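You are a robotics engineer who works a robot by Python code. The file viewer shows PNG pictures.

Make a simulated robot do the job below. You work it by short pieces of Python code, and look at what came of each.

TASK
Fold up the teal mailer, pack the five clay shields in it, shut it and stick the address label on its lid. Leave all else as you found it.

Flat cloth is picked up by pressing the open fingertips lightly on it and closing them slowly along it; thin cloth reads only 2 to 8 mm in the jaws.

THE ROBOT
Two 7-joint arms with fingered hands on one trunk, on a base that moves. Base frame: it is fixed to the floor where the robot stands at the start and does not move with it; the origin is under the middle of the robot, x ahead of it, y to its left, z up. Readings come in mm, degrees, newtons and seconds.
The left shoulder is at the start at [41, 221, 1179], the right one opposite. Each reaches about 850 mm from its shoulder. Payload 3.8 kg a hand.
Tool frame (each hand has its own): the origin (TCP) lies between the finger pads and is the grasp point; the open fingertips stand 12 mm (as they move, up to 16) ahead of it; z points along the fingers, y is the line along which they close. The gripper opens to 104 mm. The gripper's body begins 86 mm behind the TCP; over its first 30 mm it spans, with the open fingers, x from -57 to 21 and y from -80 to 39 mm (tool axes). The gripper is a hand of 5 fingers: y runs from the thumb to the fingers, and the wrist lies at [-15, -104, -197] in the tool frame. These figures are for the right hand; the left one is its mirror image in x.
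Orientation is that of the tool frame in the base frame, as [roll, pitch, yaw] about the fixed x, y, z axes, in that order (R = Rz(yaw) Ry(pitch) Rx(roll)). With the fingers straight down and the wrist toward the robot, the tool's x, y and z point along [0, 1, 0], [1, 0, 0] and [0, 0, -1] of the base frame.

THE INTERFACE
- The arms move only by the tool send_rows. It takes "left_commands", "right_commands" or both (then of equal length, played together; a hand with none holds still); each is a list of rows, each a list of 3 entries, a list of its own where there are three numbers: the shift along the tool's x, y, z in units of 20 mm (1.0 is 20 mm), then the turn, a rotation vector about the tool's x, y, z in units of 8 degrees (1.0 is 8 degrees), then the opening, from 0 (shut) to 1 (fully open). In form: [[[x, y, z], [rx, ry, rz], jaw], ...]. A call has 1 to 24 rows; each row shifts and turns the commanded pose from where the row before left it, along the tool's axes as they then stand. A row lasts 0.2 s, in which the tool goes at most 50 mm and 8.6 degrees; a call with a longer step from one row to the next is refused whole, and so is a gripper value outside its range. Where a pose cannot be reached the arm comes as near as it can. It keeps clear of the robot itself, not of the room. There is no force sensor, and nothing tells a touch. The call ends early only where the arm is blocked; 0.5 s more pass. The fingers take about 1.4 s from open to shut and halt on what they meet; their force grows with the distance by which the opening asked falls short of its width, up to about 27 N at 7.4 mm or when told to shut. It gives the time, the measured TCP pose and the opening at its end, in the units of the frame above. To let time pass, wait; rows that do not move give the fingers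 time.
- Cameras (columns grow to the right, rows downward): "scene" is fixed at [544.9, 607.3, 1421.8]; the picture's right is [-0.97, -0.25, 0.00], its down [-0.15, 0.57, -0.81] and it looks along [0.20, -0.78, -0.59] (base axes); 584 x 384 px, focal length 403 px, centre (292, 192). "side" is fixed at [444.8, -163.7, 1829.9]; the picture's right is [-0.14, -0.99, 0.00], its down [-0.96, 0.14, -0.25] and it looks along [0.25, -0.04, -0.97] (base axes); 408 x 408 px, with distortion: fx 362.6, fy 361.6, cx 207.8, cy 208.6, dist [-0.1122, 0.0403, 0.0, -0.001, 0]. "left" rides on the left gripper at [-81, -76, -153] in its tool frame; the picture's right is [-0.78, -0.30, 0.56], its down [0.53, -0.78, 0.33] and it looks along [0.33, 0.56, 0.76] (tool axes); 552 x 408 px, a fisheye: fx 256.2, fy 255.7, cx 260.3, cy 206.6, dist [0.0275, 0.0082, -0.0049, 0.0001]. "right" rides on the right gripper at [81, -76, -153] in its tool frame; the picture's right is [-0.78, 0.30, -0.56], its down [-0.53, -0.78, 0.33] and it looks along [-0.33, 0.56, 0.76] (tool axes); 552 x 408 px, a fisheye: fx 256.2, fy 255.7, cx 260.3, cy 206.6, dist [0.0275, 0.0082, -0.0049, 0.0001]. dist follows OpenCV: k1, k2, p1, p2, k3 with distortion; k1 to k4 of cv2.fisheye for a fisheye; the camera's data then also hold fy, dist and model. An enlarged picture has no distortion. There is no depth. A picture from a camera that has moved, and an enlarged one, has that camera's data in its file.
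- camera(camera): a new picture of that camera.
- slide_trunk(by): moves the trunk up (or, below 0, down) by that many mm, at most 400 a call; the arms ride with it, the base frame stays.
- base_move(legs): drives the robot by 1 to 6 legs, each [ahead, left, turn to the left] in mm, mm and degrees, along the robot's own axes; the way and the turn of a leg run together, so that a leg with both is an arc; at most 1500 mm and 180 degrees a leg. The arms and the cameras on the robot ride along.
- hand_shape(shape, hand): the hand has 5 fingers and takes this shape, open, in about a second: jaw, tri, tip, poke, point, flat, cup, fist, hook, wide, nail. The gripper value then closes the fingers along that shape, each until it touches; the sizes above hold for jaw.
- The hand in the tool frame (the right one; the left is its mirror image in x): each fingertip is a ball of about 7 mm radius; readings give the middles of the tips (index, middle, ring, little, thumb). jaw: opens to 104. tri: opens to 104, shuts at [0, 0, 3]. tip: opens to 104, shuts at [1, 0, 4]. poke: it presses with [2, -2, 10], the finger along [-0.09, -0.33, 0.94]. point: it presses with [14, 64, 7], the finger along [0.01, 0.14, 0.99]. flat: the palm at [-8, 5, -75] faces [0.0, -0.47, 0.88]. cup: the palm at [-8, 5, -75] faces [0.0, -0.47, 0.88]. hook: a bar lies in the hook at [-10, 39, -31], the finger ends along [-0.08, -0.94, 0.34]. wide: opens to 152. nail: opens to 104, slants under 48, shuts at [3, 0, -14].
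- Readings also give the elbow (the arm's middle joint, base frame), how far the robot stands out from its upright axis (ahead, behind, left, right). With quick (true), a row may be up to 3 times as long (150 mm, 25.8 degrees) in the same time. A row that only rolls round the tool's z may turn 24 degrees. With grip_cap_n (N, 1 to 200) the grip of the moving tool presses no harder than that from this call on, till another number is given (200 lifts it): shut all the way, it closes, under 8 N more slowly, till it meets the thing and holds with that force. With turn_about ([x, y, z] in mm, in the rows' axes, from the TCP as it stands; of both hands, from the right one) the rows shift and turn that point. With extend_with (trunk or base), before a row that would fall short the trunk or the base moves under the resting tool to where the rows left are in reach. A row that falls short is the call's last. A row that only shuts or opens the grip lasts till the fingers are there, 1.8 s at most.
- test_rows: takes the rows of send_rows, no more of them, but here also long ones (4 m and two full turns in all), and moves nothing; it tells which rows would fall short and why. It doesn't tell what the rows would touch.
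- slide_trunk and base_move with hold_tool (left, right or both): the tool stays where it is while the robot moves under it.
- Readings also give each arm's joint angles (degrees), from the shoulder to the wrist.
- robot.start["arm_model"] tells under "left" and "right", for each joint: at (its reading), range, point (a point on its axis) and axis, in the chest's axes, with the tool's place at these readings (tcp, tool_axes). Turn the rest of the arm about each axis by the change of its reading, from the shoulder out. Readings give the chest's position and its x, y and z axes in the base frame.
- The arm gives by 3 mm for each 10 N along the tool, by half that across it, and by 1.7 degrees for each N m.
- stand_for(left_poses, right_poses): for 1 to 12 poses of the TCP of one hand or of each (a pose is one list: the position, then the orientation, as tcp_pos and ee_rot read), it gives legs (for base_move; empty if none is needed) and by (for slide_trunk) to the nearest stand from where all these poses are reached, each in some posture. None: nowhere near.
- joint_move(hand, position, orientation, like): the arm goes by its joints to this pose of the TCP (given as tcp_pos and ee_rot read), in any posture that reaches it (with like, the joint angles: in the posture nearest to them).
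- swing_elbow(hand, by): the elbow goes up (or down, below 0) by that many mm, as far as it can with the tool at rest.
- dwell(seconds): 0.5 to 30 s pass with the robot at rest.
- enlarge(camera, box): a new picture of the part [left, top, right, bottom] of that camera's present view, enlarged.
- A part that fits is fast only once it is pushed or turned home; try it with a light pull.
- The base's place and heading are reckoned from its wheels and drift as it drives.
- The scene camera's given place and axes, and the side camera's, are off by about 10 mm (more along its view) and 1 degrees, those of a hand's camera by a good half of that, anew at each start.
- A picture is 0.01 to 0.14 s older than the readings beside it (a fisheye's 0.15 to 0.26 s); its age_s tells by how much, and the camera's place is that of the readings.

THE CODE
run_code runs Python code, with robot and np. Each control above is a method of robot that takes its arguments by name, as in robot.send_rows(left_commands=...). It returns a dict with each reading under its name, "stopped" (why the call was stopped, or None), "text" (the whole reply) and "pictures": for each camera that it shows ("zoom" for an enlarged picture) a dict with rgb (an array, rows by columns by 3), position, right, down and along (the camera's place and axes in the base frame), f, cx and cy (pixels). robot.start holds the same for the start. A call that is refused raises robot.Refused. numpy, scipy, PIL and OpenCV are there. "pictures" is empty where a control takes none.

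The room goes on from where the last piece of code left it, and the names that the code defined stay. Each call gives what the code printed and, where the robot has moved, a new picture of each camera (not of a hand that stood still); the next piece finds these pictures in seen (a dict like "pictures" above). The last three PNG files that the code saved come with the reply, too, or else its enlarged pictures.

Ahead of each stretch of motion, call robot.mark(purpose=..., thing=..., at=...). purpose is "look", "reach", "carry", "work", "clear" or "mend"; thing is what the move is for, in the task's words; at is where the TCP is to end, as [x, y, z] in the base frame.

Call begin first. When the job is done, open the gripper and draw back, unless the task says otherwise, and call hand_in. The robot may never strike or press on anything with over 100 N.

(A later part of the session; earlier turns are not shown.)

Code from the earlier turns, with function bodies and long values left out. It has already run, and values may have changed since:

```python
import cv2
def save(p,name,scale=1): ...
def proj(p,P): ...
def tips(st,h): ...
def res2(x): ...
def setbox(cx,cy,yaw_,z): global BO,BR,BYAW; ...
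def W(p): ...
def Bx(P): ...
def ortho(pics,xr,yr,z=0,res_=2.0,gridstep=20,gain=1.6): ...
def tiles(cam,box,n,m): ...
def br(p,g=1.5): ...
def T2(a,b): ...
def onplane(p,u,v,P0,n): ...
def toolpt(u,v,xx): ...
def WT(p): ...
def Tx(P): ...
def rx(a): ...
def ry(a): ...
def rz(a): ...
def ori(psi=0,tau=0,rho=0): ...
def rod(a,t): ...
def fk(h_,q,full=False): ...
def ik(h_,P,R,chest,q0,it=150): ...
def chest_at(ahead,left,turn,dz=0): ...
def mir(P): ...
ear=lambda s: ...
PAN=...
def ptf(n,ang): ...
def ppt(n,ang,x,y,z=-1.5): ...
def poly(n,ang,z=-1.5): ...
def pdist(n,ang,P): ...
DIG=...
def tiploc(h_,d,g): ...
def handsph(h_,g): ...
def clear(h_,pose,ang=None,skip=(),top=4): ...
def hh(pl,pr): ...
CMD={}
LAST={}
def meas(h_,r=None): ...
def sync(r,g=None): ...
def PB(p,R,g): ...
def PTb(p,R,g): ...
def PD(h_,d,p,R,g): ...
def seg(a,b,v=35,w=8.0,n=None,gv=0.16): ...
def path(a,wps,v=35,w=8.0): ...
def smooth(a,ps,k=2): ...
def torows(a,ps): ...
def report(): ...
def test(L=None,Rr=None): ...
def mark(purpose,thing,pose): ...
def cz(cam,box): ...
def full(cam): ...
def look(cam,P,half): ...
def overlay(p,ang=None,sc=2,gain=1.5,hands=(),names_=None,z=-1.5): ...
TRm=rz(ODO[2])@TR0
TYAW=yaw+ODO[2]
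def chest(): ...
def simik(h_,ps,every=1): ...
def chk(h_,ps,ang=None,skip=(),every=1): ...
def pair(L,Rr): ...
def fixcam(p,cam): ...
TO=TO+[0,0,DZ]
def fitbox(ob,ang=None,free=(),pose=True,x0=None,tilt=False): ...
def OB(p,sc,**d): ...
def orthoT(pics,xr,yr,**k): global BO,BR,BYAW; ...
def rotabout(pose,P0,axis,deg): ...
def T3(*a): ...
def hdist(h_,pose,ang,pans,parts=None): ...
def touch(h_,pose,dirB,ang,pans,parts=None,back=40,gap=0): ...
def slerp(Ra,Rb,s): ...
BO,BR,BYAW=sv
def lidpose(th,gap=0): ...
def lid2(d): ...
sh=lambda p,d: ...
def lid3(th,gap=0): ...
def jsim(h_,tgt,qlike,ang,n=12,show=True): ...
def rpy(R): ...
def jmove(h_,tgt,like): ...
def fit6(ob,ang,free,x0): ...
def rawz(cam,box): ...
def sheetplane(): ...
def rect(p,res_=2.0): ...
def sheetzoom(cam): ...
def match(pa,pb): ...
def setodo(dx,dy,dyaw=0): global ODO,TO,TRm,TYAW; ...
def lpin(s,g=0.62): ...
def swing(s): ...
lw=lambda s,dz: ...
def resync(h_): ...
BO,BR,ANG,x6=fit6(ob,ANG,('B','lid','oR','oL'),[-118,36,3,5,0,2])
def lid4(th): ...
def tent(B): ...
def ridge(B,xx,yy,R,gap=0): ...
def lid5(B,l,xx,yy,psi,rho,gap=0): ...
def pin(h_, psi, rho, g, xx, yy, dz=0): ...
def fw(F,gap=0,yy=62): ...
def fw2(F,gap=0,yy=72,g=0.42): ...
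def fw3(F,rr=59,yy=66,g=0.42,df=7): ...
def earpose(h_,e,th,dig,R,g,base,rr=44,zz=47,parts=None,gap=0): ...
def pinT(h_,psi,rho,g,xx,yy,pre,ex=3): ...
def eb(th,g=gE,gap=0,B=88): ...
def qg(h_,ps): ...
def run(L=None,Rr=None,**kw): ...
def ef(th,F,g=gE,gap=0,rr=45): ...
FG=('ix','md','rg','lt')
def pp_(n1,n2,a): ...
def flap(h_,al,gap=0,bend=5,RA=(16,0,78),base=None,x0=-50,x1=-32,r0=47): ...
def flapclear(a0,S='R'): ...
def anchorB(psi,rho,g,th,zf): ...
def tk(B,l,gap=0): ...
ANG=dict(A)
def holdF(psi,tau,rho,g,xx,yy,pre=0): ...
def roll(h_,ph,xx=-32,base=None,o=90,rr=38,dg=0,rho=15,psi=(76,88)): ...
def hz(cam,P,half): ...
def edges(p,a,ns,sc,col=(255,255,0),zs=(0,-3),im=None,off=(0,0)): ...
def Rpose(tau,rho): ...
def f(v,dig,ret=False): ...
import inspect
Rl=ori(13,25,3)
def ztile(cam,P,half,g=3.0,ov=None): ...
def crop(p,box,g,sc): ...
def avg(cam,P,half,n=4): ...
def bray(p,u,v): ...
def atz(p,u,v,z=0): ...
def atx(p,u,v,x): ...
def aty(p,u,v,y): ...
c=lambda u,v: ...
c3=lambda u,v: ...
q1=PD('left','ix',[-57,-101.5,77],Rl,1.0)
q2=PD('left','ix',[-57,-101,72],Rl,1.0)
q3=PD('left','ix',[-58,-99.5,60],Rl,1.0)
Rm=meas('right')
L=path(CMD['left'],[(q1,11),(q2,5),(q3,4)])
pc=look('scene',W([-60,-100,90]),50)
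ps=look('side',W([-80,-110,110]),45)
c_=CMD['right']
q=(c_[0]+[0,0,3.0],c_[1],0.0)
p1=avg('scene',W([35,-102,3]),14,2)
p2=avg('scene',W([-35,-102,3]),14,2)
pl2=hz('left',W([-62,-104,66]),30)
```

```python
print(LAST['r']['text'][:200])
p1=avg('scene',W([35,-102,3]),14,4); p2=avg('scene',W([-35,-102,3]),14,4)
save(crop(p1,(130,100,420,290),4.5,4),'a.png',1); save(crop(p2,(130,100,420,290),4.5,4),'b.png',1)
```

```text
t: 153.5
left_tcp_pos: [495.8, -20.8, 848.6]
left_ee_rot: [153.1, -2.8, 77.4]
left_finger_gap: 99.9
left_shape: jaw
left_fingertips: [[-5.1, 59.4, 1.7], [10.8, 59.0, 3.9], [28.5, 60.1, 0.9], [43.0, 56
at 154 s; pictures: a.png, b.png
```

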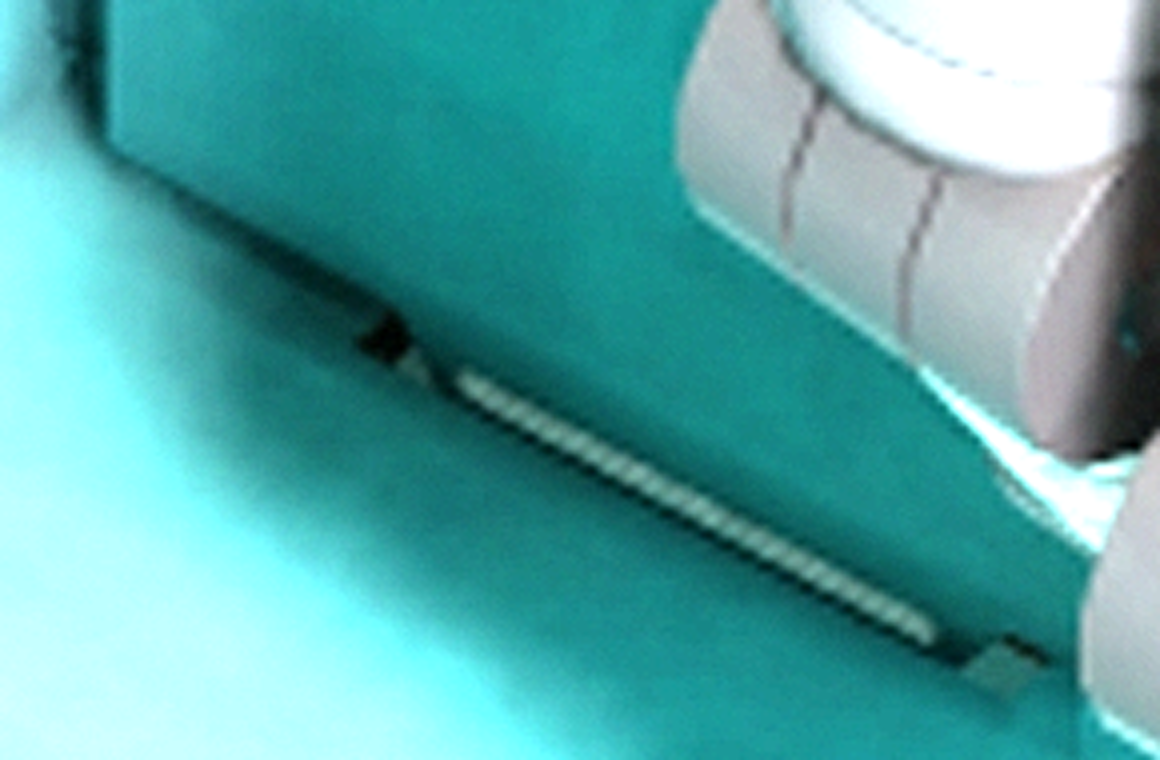

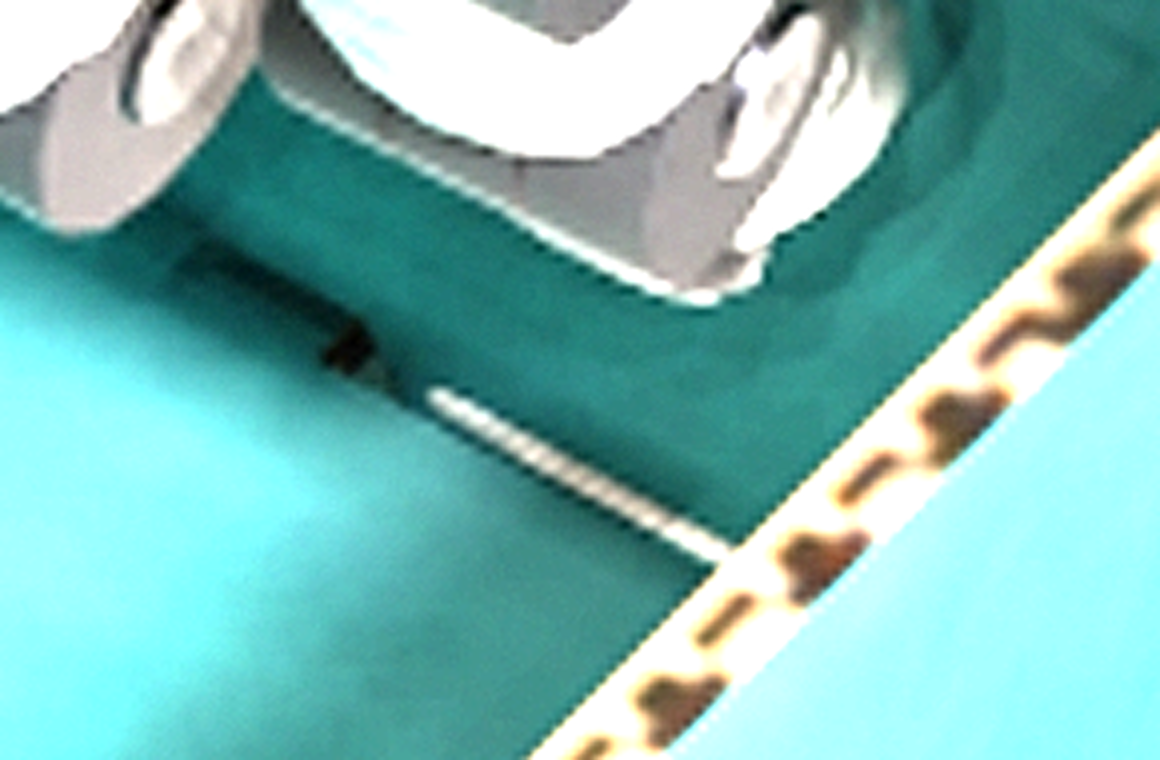

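```python
q3=PD('left','ix',[-58.5,-99.5,55],Rl,1.0)
mark('work','mailer: press the right tabs home',q3)
r=run(path(CMD['left'],[(q3,2.5)]),None)
print(Bx(tips(LAST['r'],'left'))[0],Bx(tips(LAST['r'],'right')))
p1=avg('scene',W([35,-102,3]),14,4); p2=avg('scene',W([-35,-102,3]),14,4)
save(np.hstack([crop(p1,(130,100,420,290),4.5,2),crop(p2,(130,100,420,290),4.5,2)]),'a.png',1)
pl2=hz('left',W([-62,-104,66]),30); save(br(pl2,3),'c.png',1)
```

```text
left tcpB [-112.1 -110.    41.6] err [ 0.7 -5.3  8.6] rot [ 0.2 -2.2 -0.4] gap 99.9 q [  92.   15. -122.  111.    8.  -83.  116.] elbT [-365.  292.  336.]
right tcpB [ -32.2 -105.3   30. ] err [-1.6  0.8  3. ] rot [ 0.1 -0.4  0.1] gap 11.0 q [ 52.  19. -42.  75.  57. -80. -36.] elbT [-433. -275.  195.]
[ -54.4 -103.9   70.6] [[ -38.1  -95.2   24.6]
 [ -20.2  -95.3   24.8]
 [  -4.3  -95.2   28.3]
 [   9.8  -95.    40. ]
 [ -31.7 -117.3   29.6]]
at 155 s; pictures: scene, left, side, a.png, c.png
```

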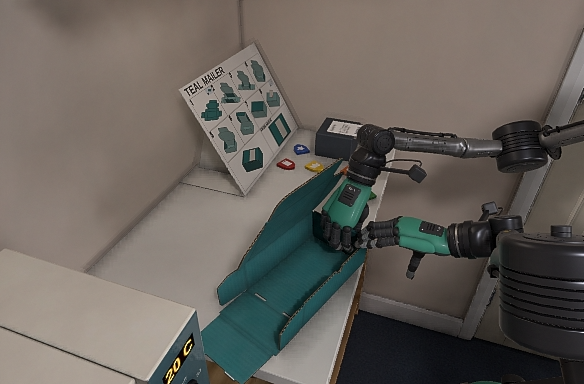

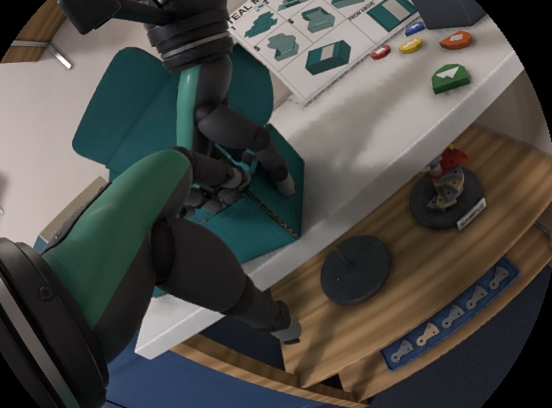

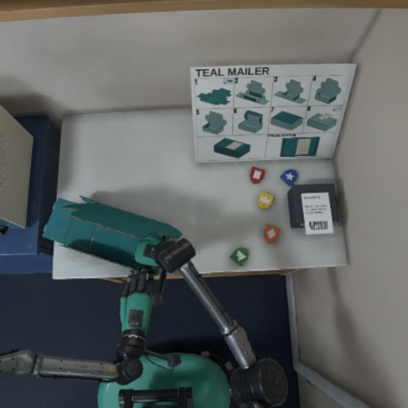

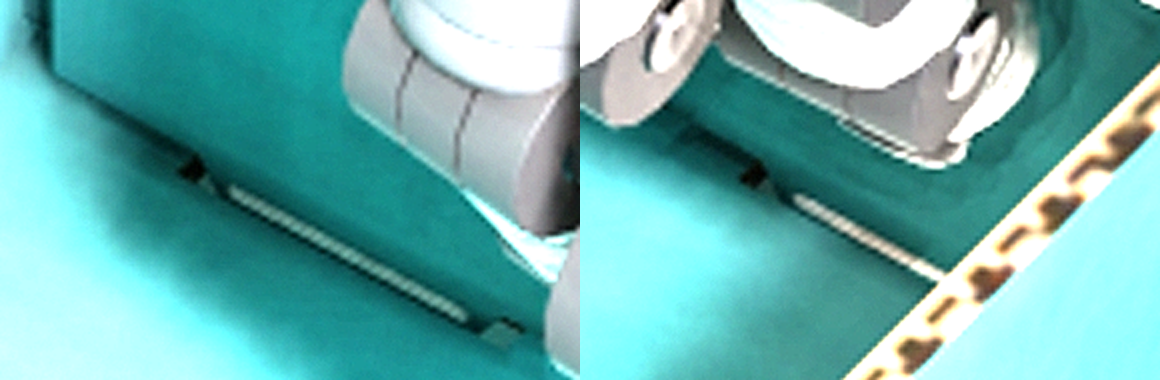

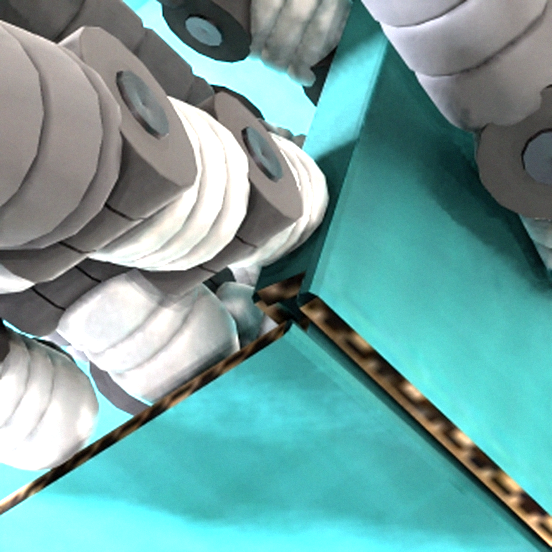

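```python
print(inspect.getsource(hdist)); print(DIG); print(PAN['wL'], PAN['eBL'], PAN['tk'])
ANG.update(sR=90,iR=90)
for B_,l in [(86,28),(86,10),(85,5),(85,2),(84,0),(84,-3)]:
    print(B_,l,[round(flapclear(dict(ANG,B=B_,lid=l,wL=w,eBL=90,eFL=90),'L'),1) for w in (15,5)])
def lidang(h_,P,B_=85,gap=3):
    for l in np.arange(30,-30,-1.):
        if hdist(h_,P,dict(ANG,B=B_,lid=l),['lid','tk','wR','wL'],None)>=gap: return l
for psi in (70,80,90):
  for rho in (0,-10,-18):
    for xx in (-25,-10,5):
        P,Q=pinT('right',psi,rho,0.55,xx,-66,10); l=lidang('right',P)
        print(psi,rho,xx,'lid',l,np.round(Bx(P[0]+P[1]@tiploc('right','ix',.55))),clear('right',P,dict(ANG,B=85,lid=l),skip=('base','table'),top=4))
```

```text
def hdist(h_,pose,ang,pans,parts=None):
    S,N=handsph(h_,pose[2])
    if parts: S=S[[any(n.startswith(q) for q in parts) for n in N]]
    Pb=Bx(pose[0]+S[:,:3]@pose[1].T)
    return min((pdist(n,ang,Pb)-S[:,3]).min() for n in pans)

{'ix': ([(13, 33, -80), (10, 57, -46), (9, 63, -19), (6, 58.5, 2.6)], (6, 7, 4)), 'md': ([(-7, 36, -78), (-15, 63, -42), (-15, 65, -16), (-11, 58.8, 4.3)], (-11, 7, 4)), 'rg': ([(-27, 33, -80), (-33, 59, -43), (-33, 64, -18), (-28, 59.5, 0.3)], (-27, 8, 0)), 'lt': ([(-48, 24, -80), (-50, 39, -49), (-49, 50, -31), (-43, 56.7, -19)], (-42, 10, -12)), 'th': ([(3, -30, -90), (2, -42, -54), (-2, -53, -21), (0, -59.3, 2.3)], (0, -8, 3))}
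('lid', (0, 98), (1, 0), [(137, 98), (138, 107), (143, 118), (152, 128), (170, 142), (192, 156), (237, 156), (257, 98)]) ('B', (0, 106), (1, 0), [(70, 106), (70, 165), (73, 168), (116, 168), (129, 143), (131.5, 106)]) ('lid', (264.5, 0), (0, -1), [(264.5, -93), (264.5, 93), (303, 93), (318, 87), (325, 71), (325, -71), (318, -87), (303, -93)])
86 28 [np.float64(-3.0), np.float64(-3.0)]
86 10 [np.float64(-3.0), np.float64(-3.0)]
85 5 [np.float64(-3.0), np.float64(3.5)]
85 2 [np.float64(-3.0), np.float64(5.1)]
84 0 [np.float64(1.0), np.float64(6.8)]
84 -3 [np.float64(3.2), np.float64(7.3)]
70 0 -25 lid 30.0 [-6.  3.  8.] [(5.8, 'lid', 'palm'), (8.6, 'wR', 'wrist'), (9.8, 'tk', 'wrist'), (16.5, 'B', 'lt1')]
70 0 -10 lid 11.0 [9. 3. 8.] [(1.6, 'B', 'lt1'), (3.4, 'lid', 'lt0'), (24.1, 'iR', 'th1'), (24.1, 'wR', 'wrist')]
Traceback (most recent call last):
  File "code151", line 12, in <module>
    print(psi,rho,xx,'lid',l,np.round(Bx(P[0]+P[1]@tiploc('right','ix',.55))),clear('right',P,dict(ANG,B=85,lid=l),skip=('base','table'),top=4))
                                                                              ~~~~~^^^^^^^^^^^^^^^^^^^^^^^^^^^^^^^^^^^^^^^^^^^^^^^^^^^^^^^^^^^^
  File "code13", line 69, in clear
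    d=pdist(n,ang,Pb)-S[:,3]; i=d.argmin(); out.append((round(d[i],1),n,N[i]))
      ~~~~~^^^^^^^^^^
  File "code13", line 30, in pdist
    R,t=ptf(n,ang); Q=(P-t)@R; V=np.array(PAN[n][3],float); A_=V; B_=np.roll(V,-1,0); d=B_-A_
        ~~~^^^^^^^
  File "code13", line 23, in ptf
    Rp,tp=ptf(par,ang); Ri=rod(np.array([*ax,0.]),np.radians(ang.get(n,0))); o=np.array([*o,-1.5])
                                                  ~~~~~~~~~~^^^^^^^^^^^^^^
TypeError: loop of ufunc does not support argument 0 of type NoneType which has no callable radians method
at 155 s; pictures: none, as the robot has not moved
```

```python
def lidang(h_,P,B_=85,gap=3):
    for l in np.arange(30,-40,-1.):
        if hdist(h_,P,dict(ANG,B=B_,lid=l),['lid','tk','wR','wL'],None)>=gap: return l
    return -40
for psi in (70,80,90):
  for rho in (8,15,22):
    for xx in (-40,-28,-16):
        P,Q=pinT('right',psi,rho,0.55,xx,-66,10); l=lidang('right',P)
        print(psi,rho,xx,'lid',l,np.round(Bx(P[0]+P[1]@tiploc('right','ix',.55))),np.round(Bx(P[0]+P[1]@tiploc('right','rg',.55))),clear('right',P,dict(ANG,B=85,lid=l),skip=('base','table'),top=4))
```

```text
70 8 -40 lid 30.0 [-21.   3.  10.] [11. -8.  9.] [(6.3, 'wR', 'wrist'), (10.1, 'lid', 'wrist'), (12.8, 'tk', 'wrist'), (18.6, 'F', 'th2')]
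70 8 -28 lid 22.0 [-9.  3. 10.] [23. -8.  9.] [(3.8, 'wR', 'wrist'), (6.1, 'lid', 'palm'), (14.2, 'B', 'lt0'), (19.9, 'tk', 'wrist')]
70 8 -16 lid 0.0 [ 3.  3. 10.] [35. -8.  9.] [(2.2, 'B', 'lt0'), (3.0, 'lid', 'lt0'), (21.1, 'iR', 'th0'), (21.1, 'sR', 'th0')]
70 15 -40 lid 15.0 [-20.   3.  13.] [11. -8.  7.] [(3.7, 'wR', 'wrist'), (14.3, 'lid', 'palm'), (16.7, 'iR', 'th0'), (16.7, 'sR', 'th0')]
70 15 -28 lid 8.0 [-8.  3. 13.] [23. -8.  7.] [(3.7, 'wR', 'wrist'), (5.2, 'lid', 'palm'), (8.0, 'B', 'lt0'), (16.7, 'iR', 'th0')]
70 15 -16 lid -40 [ 4.  3. 13.] [35. -8.  7.] [(-3.9, 'B', 'lt0'), (-3.4, 'lid', 'lt0'), (16.7, 'iR', 'th0'), (16.7, 'sR', 'th0')]
70 22 -40 lid 12.0 [-18.   2.  17.] [12. -9.  7.] [(3.8, 'wR', 'wrist'), (8.9, 'lid', 'palm'), (10.5, 'iR', 'th0'), (10.5, 'sR', 'th0')]
70 22 -28 lid -40 [-6.  2. 17.] [24. -9.  7.] [(0.8, 'B', 'lt0'), (0.8, 'lid', 'lt0'), (10.5, 'iR', 'th0'), (10.5, 'sR', 'th0')]
70 22 -16 lid -40 [ 6.  2. 17.] [36. -9.  7.] [(-11.2, 'B', 'lt0'), (-10.9, 'lid', 'lt0'), (10.5, 'iR', 'th0'), (10.5, 'sR', 'th0')]
80 8 -40 lid 17.0 [-33.   5.  10.] [0. 0. 9.] [(3.6, 'wR', 'wrist'), (18.6, 'F', 'th2'), (22.3, 'iR', 'th0'), (22.3, 'sR', 'th0')]
80 8 -28 lid 10.0 [-21.   5.  10.] [12.  0.  9.] [(3.4, 'wR', 'wrist'), (18.6, 'lid', 'palm'), (22.1, 'B', 'lt0'), (22.3, 'iR', 'th0')]
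80 8 -16 lid 3.0 [-9.  5. 10.] [24.  0.  9.] [(4.1, 'wR', 'wrist'), (9.7, 'lid', 'lt0'), (10.2, 'B', 'lt0'), (22.3, 'iR', 'th0')]
80 15 -40 lid 2.0 [-32.   5.  13.] [1. 0. 7.] [(4.6, 'wR', 'wrist'), (18.6, 'F', 'th2'), (19.1, 'iR', 'th0'), (19.1, 'sR', 'th0')]
80 15 -28 lid -4.0 [-20.   5.  13.] [13.  0.  7.] [(3.9, 'wR', 'wrist'), (13.9, 'lid', 'lt0'), (14.2, 'B', 'lt0'), (19.1, 'iR', 'th0')]
80 15 -16 lid -40 [-8.  5. 13.] [25.  0.  7.] [(2.8, 'B', 'lt0'), (2.8, 'lid', 'lt0'), (19.1, 'iR', 'th0'), (19.1, 'sR', 'th0')]
80 22 -40 lid -7.0 [-30.   4.  17.] [ 2. -1.  7.] [(4.3, 'wR', 'wrist'), (14.3, 'iR', 'th0'), (14.3, 'sR', 'th0'), (16.7, 'lid', 'palm')]
80 22 -28 lid -14.0 [-18.   4.  17.] [14. -1.  7.] [(4.3, 'wR', 'wrist'), (5.3, 'lid', 'lt0'), (5.4, 'B', 'lt0'), (14.3, 'iR', 'th0')]
80 22 -16 lid -40 [-6.  4. 17.] [26. -1.  7.] [(-5.9, 'B', 'lt0'), (-5.8, 'lid', 'lt0'), (14.3, 'iR', 'th0'), (14.3, 'sR', 'th0')]
90 8 -40 lid 7.0 [-46.   5.  10.] [-12.   6.   9.] [(3.7, 'wR', 'wrist'), (11.9, 'F', 'ix1'), (17.8, 'lid', 'wrist'), (21.8, 'tk', 'wrist')]
90 8 -28 lid 1.0 [-34.   5.  10.] [0. 6. 9.] [(3.5, 'wR', 'wrist'), (18.8, 'lid', 'wrist'), (22.8, 'tk', 'wrist'), (23.5, 'iR', 'th0')]
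90 8 -16 lid -5.0 [-22.   5.  10.] [12.  6.  9.] [(3.8, 'wR', 'wrist'), (19.8, 'lid', 'wrist'), (19.9, 'B', 'lt0'), (23.5, 'iR', 'th0')]
90 15 -40 lid -7.0 [-45.   5.  13.] [-11.   6.   7.] [(4.8, 'wR', 'wrist'), (14.0, 'F', 'ix2'), (21.7, 'iR', 'th0'), (21.7, 'sR', 'th0')]
90 15 -28 lid -13.0 [-33.   5.  13.] [1. 6. 7.] [(4.8, 'wR', 'wrist'), (21.7, 'iR', 'th0'), (21.7, 'sR', 'th0'), (22.8, 'B', 'lt0')]
90 15 -16 lid -18.0 [-21.   5.  13.] [13.  6.  7.] [(3.2, 'wR', 'wrist'), (11.1, 'B', 'lt0'), (11.1, 'lid', 'lt0'), (21.7, 'iR', 'th0')]
90 22 -40 lid -20.0 [-43.   5.  17.] [-10.   6.   7.] [(4.4, 'wR', 'wrist'), (16.2, 'F', 'ix2'), (18.1, 'iR', 'th0'), (18.1, 'sR', 'th0')]
90 22 -28 lid -26.0 [-31.   5.  17.] [2. 6. 7.] [(3.5, 'wR', 'wrist'), (12.4, 'B', 'lt0'), (12.4, 'lid', 'lt0'), (18.1, 'iR', 'th0')]
90 22 -16 lid -40 [-19.   5.  17.] [14.  6.  7.] [(1.4, 'B', 'lt0'), (1.4, 'lid', 'lt0'), (16.3, 'wR', 'wrist'), (18.1, 'iR', 'th0')]
at 155 s; pictures: none, as the robot has not moved
```

```python
ps=look('side',W([-20,-190,200]),60); pc=look('scene',W([-20,-190,200]),70)
q=np.array(LAST['r']['right_joint angles']); _,_,_,pts=ik('right',*meas('right'),chest(),q,it=1)
ims=[]
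for p in (ps,pc):
    im=cv2.resize(br(p,1.8),None,fx=2,fy=2)
    for P in pts[3:]:
        u,v=proj(p,P)[0]*2; d=(P-p['position'])@p['along']
        for r_ in (30,40): cv2.circle(im,(int(u),int(v)),int(r_*p['f']/d*2),(255,255,0),1)
    ims.append(im)
save(ims[0],'a.png',1); save(ims[1],'b.png',1)
```

```text
at 155 s; pictures: a.png, b.png
```

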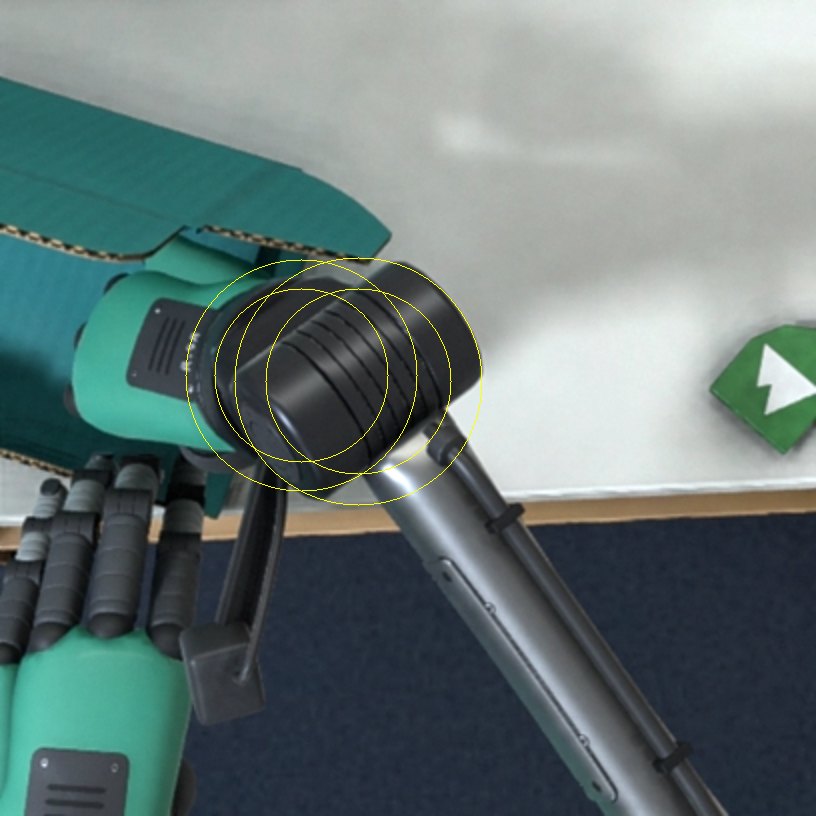

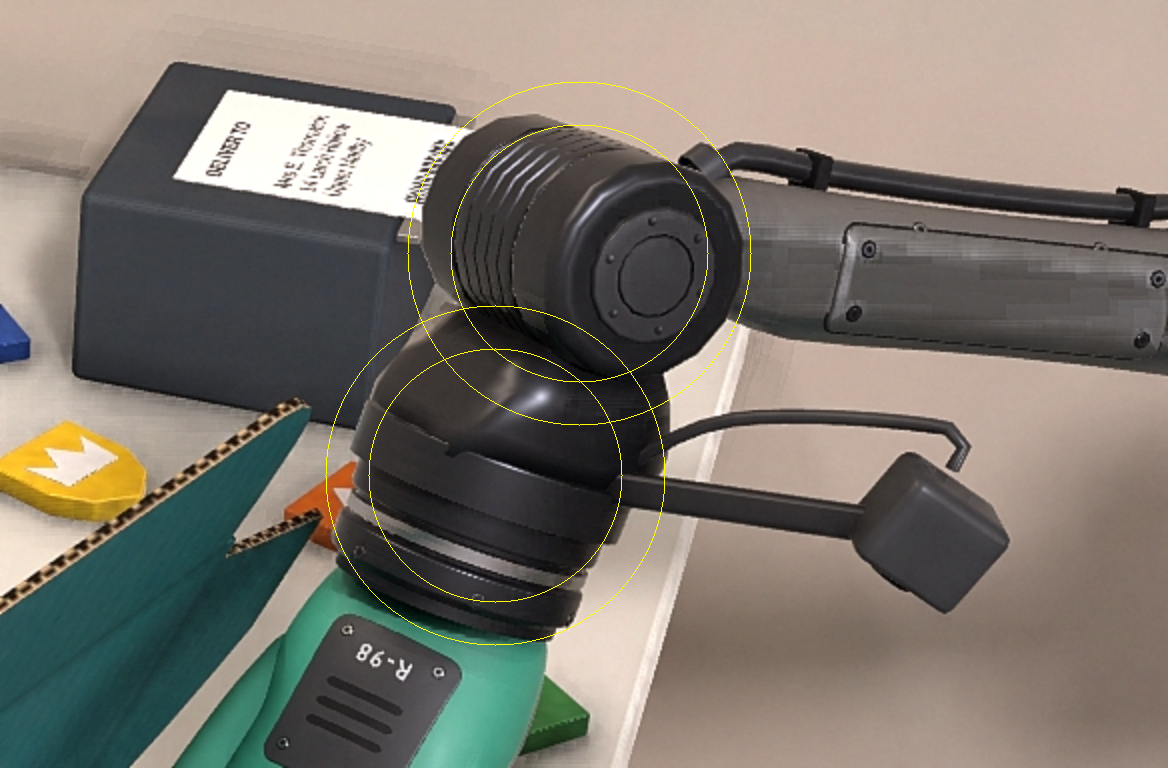

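```python
import contextlib
@contextlib.contextmanager
def boxat(cx,cy,yawT):
    old=(BO.copy(),BYAW); P=WT([cx,cy,0]); setbox(P[0],P[1],yawT+TYAW,TO[2])
    try: yield
    finally: setbox(old[0][0],old[0][1],old[1],old[0][2])
_handsph0=handsph
def handsph(h_,g):
    S,N=_handsph0(h_,g); keep=[i for i,n in enumerate(N) if n not in('wrist','cam')]; S=list(S[keep]); N=[N[i] for i in keep]; m=-1 if h_=='left' else 1
    for P,n in [((-15,-45,-146,32),'flange'),((-15,-62,-161,36),'flange'),((-15,-104,-197,40),'wrist'),((25,-76,-158,8),'cam'),((45,-78,-160,8),'cam'),((65,-80,-161,8),'cam'),((86,-83,-163,21),'cam')]:
        S.append(np.array(P,float)*[m,1,1,1]); N.append(n)
    return np.array(S),N
def armsph(h_,pose,q0):
    q,e1,e2,pts=ik(h_,pose[0],pose[1],chest(),q0,it=40); cp,cR=chest(); axs=fk(h_,q,True)[3]@cR.T
    S=[[*(pts[5]+axs[5]*s),29] for s in(-18,0,18)]+[[*(pts[5]+(pts[3]-pts[5])*s),r_] for s,r_ in zip(np.linspace(.1,.85,10),np.linspace(22,32,10))]+[[*pts[3],60]]
    return np.array(S),q,e1,e2
def lidang(h_,P,q0,B_=84,gap=0):
    S,N=handsph(h_,P[2]); A_,q,e1,e2=armsph(h_,P,q0); k=[i for i,n in enumerate(N) if n!='wrist']
    Pb=Bx(np.vstack([P[0]+S[k,:3]@P[1].T,A_[:,:3]])); rr=np.r_[S[k,3],A_[:,3]]; N=[N[i] for i in k]+['house']*3+['fore']*11
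    for l in np.arange(30,-30,-1.):
        a=dict(ANG,B=B_,lid=l); D=np.array([pdist(n,a,Pb)-rr for n in('lid','tk','wR')])
        if D.min()>=gap: i,j=np.unravel_index(D.argmin(),D.shape); return l,('lid','tk','wR')[i],N[j],np.round(Pb[j]),np.round(q),round(e1)
    return -30,None,None,None,np.round(q),round(e1)
def fpin(h_,psi,tau,rho,g,xx,yy,pre=0):
    R=ori(psi,tau,rho); P=PD(h_,'md',[xx,yy,7],R,g); zmin=min(Bx(P[0]+P[1]@tiploc(h_,k,g))[2] for k in FG); return sh(P,[0,0,7-zmin-pre])
qR=np.array(LAST['r']['right_joint angles'])
with boxat(-100,-5,12):
  for psi,tau,rho in [(90,-20,6),(90,-20,12),(90,-12,12),(100,-15,8),(110,-12,5),(80,-20,14)]:
    for xx in (-10,0,8):
        P=fpin('right',psi,tau,rho,0.4,xx,-10); L_=lidang('right',P,qR); S,N=handsph('right',.4); Pb=Bx(P[0]+S[:,:3]@P[1].T)
        print(psi,tau,rho,xx,L_,'ymax',round((Pb[:,1]+S[:,3]).max()),[round(Bx(P[0]+P[1]@tiploc('right',d,.4))[2]) for d in DIG],clear('right',P,dict(ANG,B=84,lid=L_[0]),skip=('base','table','tk','lid','wR'),top=2))
```

```text
90 -20 6 -10 (np.float64(13.0), 'tk', 'house', array([ 21., -82., 234.]), array([ 76.,  -0., -62.,  26.,  74., -87., -79.]), 0) ymax 36 [9, 7, 9, 21, 29] [(28.0, 'B', 'lt0'), (29.3, 'F', 'ix1')]
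90 -20 6 0 (np.float64(11.0), 'lid', 'flange', array([ 23., -38., 191.]), array([ 79.,  -6., -58.,  16.,  70., -86., -84.]), 4) ymax 36 [9, 7, 9, 21, 29] [(18.0, 'B', 'lt0'), (31.3, 'iR', 'th2')]
90 -20 6 8 (np.float64(8.0), 'lid', 'flange', array([ 31., -38., 191.]), array([ 77.,  -5., -54.,  19.,  66., -87., -83.]), 12) ymax 36 [9, 7, 9, 21, 29] [(10.1, 'B', 'lt0'), (31.3, 'iR', 'th2')]
90 -20 12 -10 (np.float64(7.0), 'lid', 'flange', array([ 33., -38., 188.]), array([ 77.,  -5., -54.,  18.,  66., -92., -82.]), 18) ymax 36 [11, 7, 7, 18, 29] [(21.4, 'B', 'lt0'), (31.1, 'F', 'ix1')]
90 -20 12 0 (np.float64(3.0), 'lid', 'flange', array([ 43., -38., 188.]), array([ 77.,  -5., -53.,  18.,  65., -92., -82.]), 27) ymax 36 [11, 7, 7, 18, 29] [(11.6, 'B', 'lt0'), (31.3, 'iR', 'th2')]
90 -20 12 8 (np.float64(-1.0), 'lid', 'flange', array([ 51., -38., 188.]), array([ 77.,  -5., -53.,  18.,  64., -92., -82.]), 34) ymax 36 [11, 7, 7, 18, 29] [(4.0, 'B', 'lt0'), (31.3, 'iR', 'th2')]
90 -12 12 -10 (np.float64(8.0), 'lid', 'flange', array([ 31., -63., 182.]), array([ 76.,  -2., -51.,  20.,  71., -92., -84.]), 19) ymax 27 [11, 7, 7, 18, 22] [(21.4, 'B', 'lt0'), (29.0, 'iR', 'th2')]
90 -12 12 0 (np.float64(3.0), 'lid', 'flange', array([ 41., -63., 182.]), array([ 76.,  -2., -50.,  19.,  70., -92., -84.]), 27) ymax 27 [11, 7, 7, 18, 22] [(11.7, 'B', 'lt0'), (29.0, 'iR', 'th2')]
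90 -12 12 8 (np.float64(-1.0), 'lid', 'flange', array([ 49., -63., 182.]), array([ 76.,  -2., -49.,  19.,  69., -92., -84.]), 34) ymax 27 [11, 7, 7, 18, 22] [(3.8, 'B', 'lt0'), (29.0, 'iR', 'th2')]
100 -15 8 -10 (np.float64(10.0), 'lid', 'flange', array([ 27., -48., 187.]), array([ 76.,  -1., -55.,  23.,  71., -91., -91.]), 14) ymax 31 [10, 7, 8, 20, 24] [(27.6, 'F', 'ix1'), (28.8, 'B', 'lt0')]
100 -15 8 0 (np.float64(5.0), 'lid', 'flange', array([ 37., -48., 187.]), array([ 76.,  -2., -54.,  22.,  69., -92., -92.]), 23) ymax 31 [10, 7, 8, 20, 24] [(18.8, 'B', 'lt0'), (29.1, 'iR', 'th2')]
100 -15 8 8 (np.float64(2.0), 'lid', 'flange', array([ 45., -48., 187.]), array([ 76.,  -3., -53.,  21.,  68., -92., -92.]), 30) ymax 31 [10, 7, 8, 20, 24] [(10.9, 'B', 'lt0'), (29.1, 'iR', 'th2')]
110 -12 5 -10 (np.float64(10.0), 'lid', 'flange', array([ 27., -53., 186.]), array([  82.,  -10.,  -53.,    3.,   70.,  -91., -111.]), 19) ymax 30 [9, 7, 9, 23, 21] [(22.6, 'F', 'ix0'), (28.9, 'iR', 'th2')]
110 -12 5 0 (np.float64(5.0), 'lid', 'flange', array([ 37., -53., 186.]), array([  82.,  -10.,  -52.,    3.,   69.,  -90., -111.]), 27) ymax 30 [9, 7, 9, 23, 21] [(24.3, 'B', 'lt0'), (28.9, 'iR', 'th2')]
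110 -12 5 8 (np.float64(2.0), 'lid', 'flange', array([ 45., -53., 186.]), array([  77.,   -4.,  -52.,   17.,   68.,  -93., -105.]), 34) ymax 30 [9, 7, 9, 23, 21] [(16.3, 'B', 'lt0'), (28.9, 'iR', 'th2')]
80 -20 14 -10 (np.float64(7.0), 'lid', 'flange', array([ 33., -46., 187.]), array([ 77.,  -4., -52.,  18.,  67., -91., -73.]), 16) ymax 34 [12, 8, 7, 17, 30] [(16.0, 'B', 'lt0'), (32.7, 'F', 'ix2')]
80 -20 14 0 (np.float64(2.0), 'lid', 'flange', array([ 43., -46., 187.]), array([ 77.,  -4., -51.,  18.,  65., -91., -73.]), 25) ymax 34 [12, 8, 7, 17, 30] [(6.2, 'B', 'lt0'), (33.1, 'iR', 'th2')]
80 -20 14 8 (-30, None, None, None, array([ 77.,  -4., -51.,  18.,  64., -91., -73.]), 32) ymax 34 [12, 8, 7, 17, 30] [(-1.4, 'B', 'lt0'), (33.1, 'iR', 'th2')]
at 155 s; pictures: none, as the robot has not moved
```

```python
pr=full('right'); pl=full('left')
def floorgrid(p,sc=2,z=0,gain=2.0):
    im=cv2.resize(br(p,gain),None,fx=sc,fy=sc,interpolation=cv2.INTER_CUBIC); zt=z-TO[2]
    for xx in range(-500,-99,50):
        V=WT([[xx,y,zt] for y in range(-400,401,20)]); ok=((V-p['position'])@p['along'])>-50
        uv=proj(p,V[ok])*sc
        if len(uv)>1:
            cv2.polylines(im,[np.round(uv).astype(np.int32)],False,(255,255,0),1); cv2.putText(im,str(xx),tuple(int(a) for a in uv[len(uv)//2]),0,0.45,(255,128,255),1)
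    return im
save(floorgrid(pr,2,100),'a.png',1); save(floorgrid(full('side'),2,100),'b.png',1); save(floorgrid(full('scene'),2,100),'c.png',1)
print(robot.start.get('stands out'))
```

```text
[672.0, 316.0, 317.0, 529.0]
at 155 s; pictures: a.png, b.png, c.png
```

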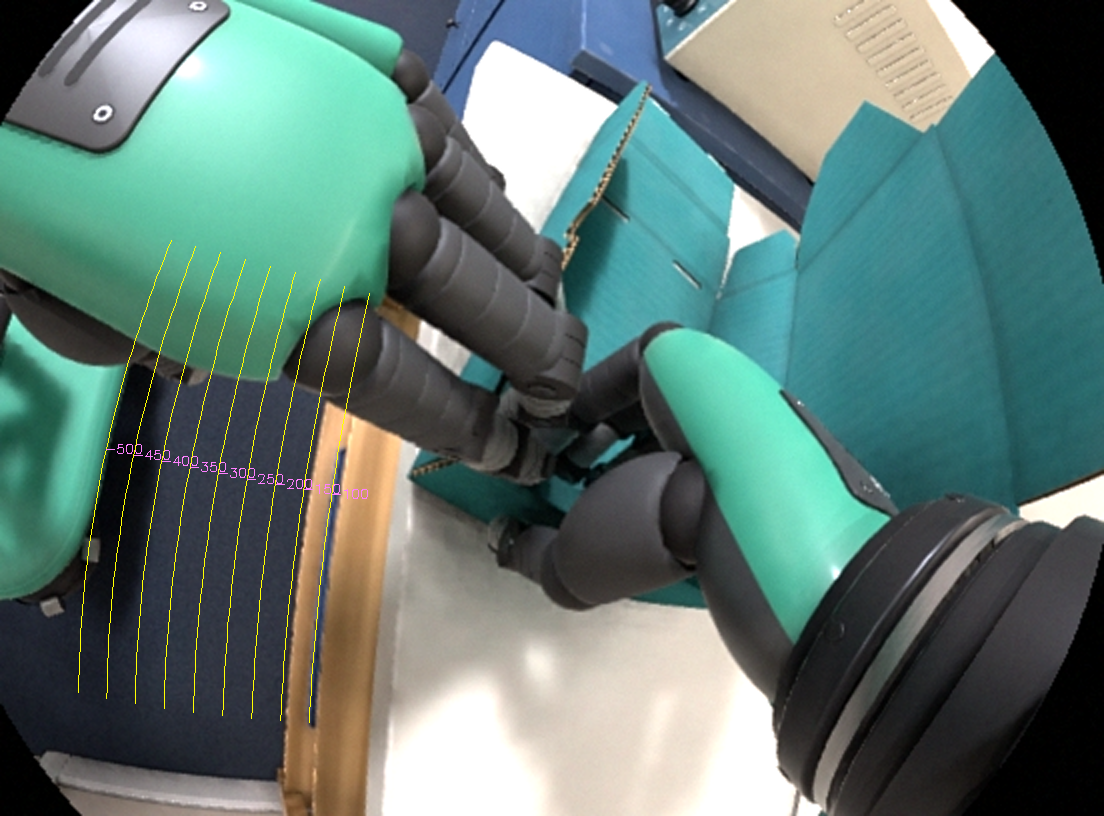

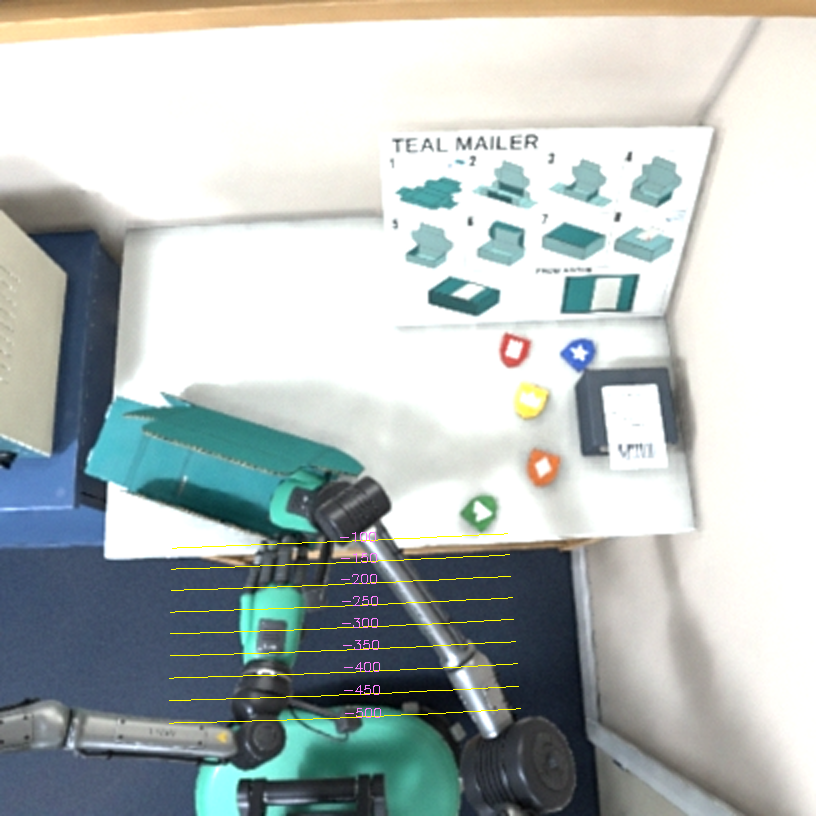

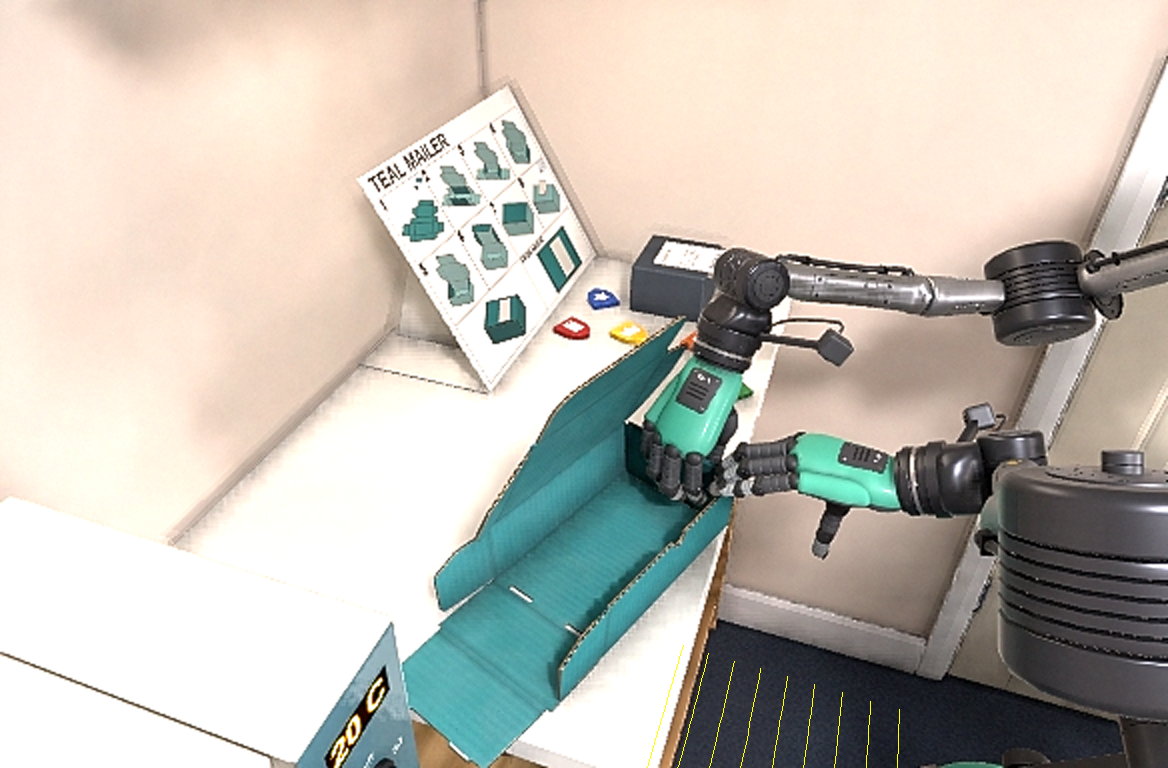

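```python
CHOFF=np.zeros(3)
def chest():
    r=LAST['r']; return np.array(r['chest position'])+CHOFF,np.array(r['chest axes']).T
CHOFF=TRm@np.array([90.,0,0])
NB=(-100,-5,12)
with boxat(*NB):
  for psi,tau,rho in [(90,-12,12),(90,-12,16),(95,-12,16),(100,-10,14),(100,-5,14),(100,-10,18)]:
    for xx in (-10,0):
        P=fpin('right',psi,tau,rho,0.4,xx,-12); L_=lidang('right',P,qR); S,N=handsph('right',.4); Pb=Bx(P[0]+S[:,:3]@P[1].T)
        print(psi,tau,rho,xx,L_,'ymax',round((Pb[:,1]+S[:,3]).max()),[round(Bx(P[0]+P[1]@tiploc('right',d,.4))[2]) for d in DIG],clear('right',P,dict(ANG,B=84,lid=L_[0]),skip=('base','table','tk','lid','wR'),top=2))
  A0=dict(ANG,B=84,lid=0)
  print('back ear'); 
  q=np.array([40,20,-30,100,0,-40,0.])
  for th in (-9,30,60,90,120,140):
    P,a=earpose('left','eBL',th,'th',ori(3,0,-66),0.45 if th<100 else 0.33,A0,zz=46); q,e1,e2,pts=ik('left',P[0],P[1],chest(),q,it=60)
    print(th,np.round(Bx(P[0])),np.round(q),np.round(Tx(pts[3])),clear('left',P,a,skip=('eBL',),top=3))
  for th in (0,30,60,90,120,140):
    P,a=earpose('left','eFL',th,'ix',ori(-12,0,-48),0.45,dict(A0,eBL=72),zz=44,rr=np.interp(th,[0,140],[43,49])); q,e1,e2,pts=ik('left',P[0],P[1],chest(),q,it=60)
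    print(th,np.round(Bx(P[0])),np.round(q),np.round(Tx(pts[3])),clear('left',P,a,skip=('eFL',),top=3))
  A1=dict(A0,eBL=75,eFL=75)
  for al in (0,14,28,42,56,74,90):
    P,a=flap('left',al,RA=(13,0,58),x0=-57,r0=48,base=A1); q,e1,e2,pts=ik('left',P[0],P[1],chest(),q,it=60)
    print(al,np.round(Bx(P[0])),np.round(q),np.round(Tx(pts[3])),clear('left',P,a,skip=('iL',),top=3))
  for ph in (10,50,85,110,135,160,180):
    P,a=roll('left',ph,base=dict(A0,eBL=90,eFL=90)); q,e1,e2,pts=ik('left',P[0],P[1],chest(),q,it=60)
    print(ph,np.round(Bx(P[0])),np.round(q),np.round(Tx(pts[3])),clear('left',P,a,skip=('iL',),top=3),hh(P,fpin('right',95,-12,16,0.4,-5,-12)))
```

```text
90 -12 12 -10 (np.float64(7.0), 'tk', 'house', array([ 41., -99., 226.]), array([ 67.,  21., -67.,  64.,  89., -88., -62.]), 0) ymax 25 [11, 7, 7, 18, 22] [(21.4, 'B', 'lt0'), (27.0, 'iR', 'th2')]
90 -12 12 0 (np.float64(3.0), 'lid', 'flange', array([ 41., -65., 182.]), array([ 68.,  19., -67.,  60.,  88., -88., -64.]), 0) ymax 25 [11, 7, 7, 18, 22] [(11.7, 'B', 'lt0'), (27.0, 'iR', 'th2')]
90 -12 16 -10 (np.float64(1.0), 'tk', 'house', array([ 56., -99., 223.]), array([ 69.,  18., -69.,  58.,  91., -90., -63.]), 0) ymax 25 [13, 8, 7, 17, 24] [(16.4, 'B', 'lt0'), (27.0, 'iR', 'th2')]
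90 -12 16 0 (np.float64(-3.0), 'lid', 'flange', array([ 54., -65., 180.]), array([ 70.,  15., -68.,  53.,  91., -91., -65.]), 0) ymax 25 [13, 8, 7, 17, 24] [(6.7, 'B', 'lt0'), (27.0, 'iR', 'th2')]
95 -12 16 -10 (np.float64(-3.0), 'tk', 'house', array([  69., -108.,  214.]), array([ 71.,  15., -70.,  54.,  92., -92., -69.]), 0) ymax 26 [13, 8, 7, 17, 24] [(17.7, 'B', 'lt0'), (26.6, 'iR', 'th2')]
95 -12 16 0 (np.float64(-6.0), 'tk', 'house', array([  78., -108.,  214.]), array([ 72.,  13., -70.,  49.,  91., -93., -71.]), 0) ymax 26 [13, 8, 7, 17, 24] [(8.0, 'B', 'lt0'), (26.6, 'iR', 'th2')]
100 -10 14 -10 (np.float64(-2.0), 'tk', 'house', array([  69., -110.,  212.]), array([ 71.,  16., -70.,  54.,  93., -92., -74.]), 0) ymax 26 [12, 7, 7, 18, 21] [(21.3, 'B', 'lt0'), (26.0, 'iR', 'th2')]
100 -10 14 0 (np.float64(-6.0), 'tk', 'house', array([  78., -111.,  212.]), array([ 72.,  13., -69.,  49.,  92., -93., -77.]), 0) ymax 26 [12, 7, 7, 18, 21] [(11.6, 'B', 'lt0'), (26.0, 'iR', 'th2')]
100 -5 14 -10 (np.float64(-1.0), 'wR', 'house', array([  68., -129.,  202.]), array([ 69.,  16., -67.,  52.,  95., -93., -77.]), 0) ymax 23 [12, 7, 7, 18, 16] [(20.2, 'B', 'lt0'), (24.0, 'iR', 'th1')]
100 -5 14 0 (np.float64(-6.0), 'lid', 'flange', array([ 58., -78., 173.]), array([ 70.,  13., -66.,  46.,  94., -93., -79.]), 0) ymax 23 [12, 7, 7, 18, 16] [(10.5, 'B', 'lt0'), (24.0, 'iR', 'th1')]
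100 -10 18 -10 (np.float64(-8.0), 'lid', 'house', array([  82., -108.,  209.]), array([ 73.,  11., -71.,  46.,  94., -96., -76.]), 0) ymax 26 [14, 8, 7, 16, 22] [(16.6, 'B', 'lt0'), (26.2, 'iR', 'th2')]
100 -10 18 0 (np.float64(-12.0), 'lid', 'palm', array([ 74., -47., 128.]), array([ 73.,   8., -70.,  39.,  92., -97., -79.]), 0) ymax 26 [14, 8, 7, 16, 22] [(6.8, 'B', 'lt0'), (26.2, 'iR', 'th2')]
back ear
-9 [124. 151.  47.] [ 16.  22.  -8.  88.  72. -37.  23.] [-487.  349.  111.] [(8.9, 'table', 'lt1'), (37.7, 'B', 'th2'), (38.8, 'wL', 'th2')]
30 [ 88. 152.  47.] [  9.  26.  -9.  96.  70. -34.  28.] [-520.  368.  112.] [(8.9, 'table', 'lt1'), (35.3, 'wL', 'th2'), (36.2, 'B', 'th2')]
60 [ 69. 139.  47.] [  7.  28. -12. 100.  66. -30.  34.] [-531.  375.  114.] [(8.9, 'table', 'lt1'), (23.7, 'oL', 'lt1'), (26.1, 'iL', 'lt1')]
90 [ 59. 119.  47.] [  7.  28. -16. 102.  60. -28.  40.] [-530.  375.  114.] [(8.9, 'table', 'lt1'), (10.5, 'B', 'ix2'), (14.2, 'oL', 'lt1')]
120 [54. 95. 47.] [  9.  27. -19. 102.  54. -27.  46.] [-524.  368.  111.] [(-2.3, 'B', 'ix2'), (4.5, 'lid', 'ix2'), (6.7, 'wL', 'ix2')]
140 [62. 82. 47.] [ 12.  27. -22. 100.  51. -26.  50.] [-510.  366.  113.] [(5.1, 'B', 'ix2'), (8.7, 'table', 'lt1'), (9.7, 'lid', 'ix2')]
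0 [-123.  162.   42.] [-21.  58. -12. 134.  45. -27.  56.] [-612.  487.  217.] [(20.3, 'oL', 'rg2'), (21.6, 'iL', 'rg1'), (21.7, 'sL', 'rg1')]
30 [-86. 164.  42.] [ -9.  62. -20. 128.  50. -25.  57.] [-574.  498.  227.] [(13.4, 'iL', 'lt2'), (14.3, 'oL', 'rg2'), (14.3, 'sL', 'rg2')]
60 [-61. 149.  42.] [  2.  59. -26. 124.  51. -28.  56.] [-550.  487.  210.] [(13.4, 'sL', 'lt2'), (13.5, 'iL', 'lt2'), (13.8, 'oL', 'lt2')]
90 [-49. 127.  42.] [  7.  54. -30. 121.  49. -31.  57.] [-535.  470.  190.] [(9.6, 'eBL', 'md1'), (13.4, 'oL', 'lt2'), (16.4, 'sL', 'lt1')]
120 [-50. 102.  42.] [  9.  48. -32. 121.  44. -35.  59.] [-528.  451.  170.] [(-2.3, 'eBL', 'md0'), (4.0, 'F', 'th2'), (13.4, 'oL', 'lt2')]
140 [-58.  87.  42.] [  9.  45. -32. 122.  40. -37.  61.] [-528.  440.  159.] [(5.4, 'eBL', 'rg0'), (6.3, 'F', 'th1'), (13.4, 'oL', 'lt2')]
0 [-88. 244. -36.] [ 27.  78. -74. 107.  32.  20.  88.] [-525.  523.  293.] [(1.1, 'table', 'md0'), (48.9, 'sL', 'ix2'), (54.2, 'oL', 'ix2')]
14 [-86. 245.  11.] [ 25.  85. -68. 115.  31.  17.  93.] [-536.  532.  326.] [(5.8, 'table', 'rg1'), (42.7, 'sL', 'ix2'), (48.6, 'oL', 'ix2')]
28 [-78. 238.  39.] [ 23.  85. -62. 116.  27.  21.  83.] [-537.  533.  331.] [(20.5, 'table', 'lt2'), (40.9, 'sL', 'ix2'), (47.0, 'oL', 'ix2')]
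42 [-68. 224.  60.] [ 23.  84. -59. 115.  20.  25.  77.] [-533.  531.  323.] [(39.7, 'sL', 'ix2'), (45.8, 'oL', 'ix2'), (53.2, 'table', 'rg2')]
56 [-56. 202.  77.] [ 26.  79. -57. 113.  10.  28.  73.] [-523.  526.  306.] [(36.0, 'sL', 'md2'), (41.9, 'oL', 'md2'), (65.0, 'eFL', 'ix2')]
74 [-40. 166.  91.] [ 31.  72. -56. 109.  -4.  33.  69.] [-500.  513.  277.] [(34.4, 'sL', 'md2'), (40.6, 'oL', 'md2'), (47.3, 'wL', 'lt1')]
90 [-25. 134.  96.] [ 37.  64. -56. 103. -17.  38.  64.] [-473.  494.  251.] [(30.2, 'eFL', 'th2'), (35.3, 'sL', 'ix2'), (37.6, 'oL', 'th2')]
10 [-28. 119. 111.] [ 28.  66. -50. 115. -13.  20.  53.] [-494.  501.  251.] [(25.0, 'sL', 'th2'), (30.6, 'oL', 'th2'), (37.2, 'eFL', 'th2')] (87.0, 'ix2', 'ix0')
50 [-28. 103.  93.] [ 39.  65. -62. 116. -22.  12.  63.] [-473.  498.  259.] [(5.1, 'sL', 'th2'), (5.5, 'oL', 'th2'), (11.8, 'eFL', 'th2')] (59.5, 'ix2', 'ix0')
85 [-30.  95.  75.] [  86.   63. -111.  120.   -5.   -5.   60.] [-410.  490.  337.] [(2.2, 'oL', 'th2'), (4.3, 'sL', 'th2'), (4.7, 'eFL', 'th2')] (40.5, 'md1', 'palm')
110 [-30.  93.  62.] [  95.   57. -118.  118.   41.  -10.   19.] [-385.  475.  356.] [(1.7, 'oL', 'th2'), (4.2, 'eFL', 'th2'), (5.5, 'sL', 'th2')] (32.1, 'md1', 'ix0')
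135 [-29.  94.  50.] [ 68.  56. -84. 116.  62. -35. -13.] [-395.  467.  288.] [(1.2, 'oL', 'th2'), (3.3, 'sL', 'th1'), (3.7, 'eFL', 'th2')] (26.4, 'md0', 'ix0')
160 [-28.  99.  40.] [ 60.  51. -73. 114.  62. -49. -19.] [-392.  451.  259.] [(0.7, 'oL', 'th2'), (1.7, 'sL', 'th1'), (3.2, 'eFL', 'th2')] (27.5, 'md0', 'ix0')
180 [-28. 105.  35.] [ 55.  49. -68. 114.  59. -53. -20.] [-398.  447.  244.] [(0.7, 'oL', 'th2'), (2.4, 'sL', 'lt2'), (3.2, 'eFL', 'th2')] (35.1, 'md0', 'ix0')
at 155 s; pictures: none, as the robot has not moved
```

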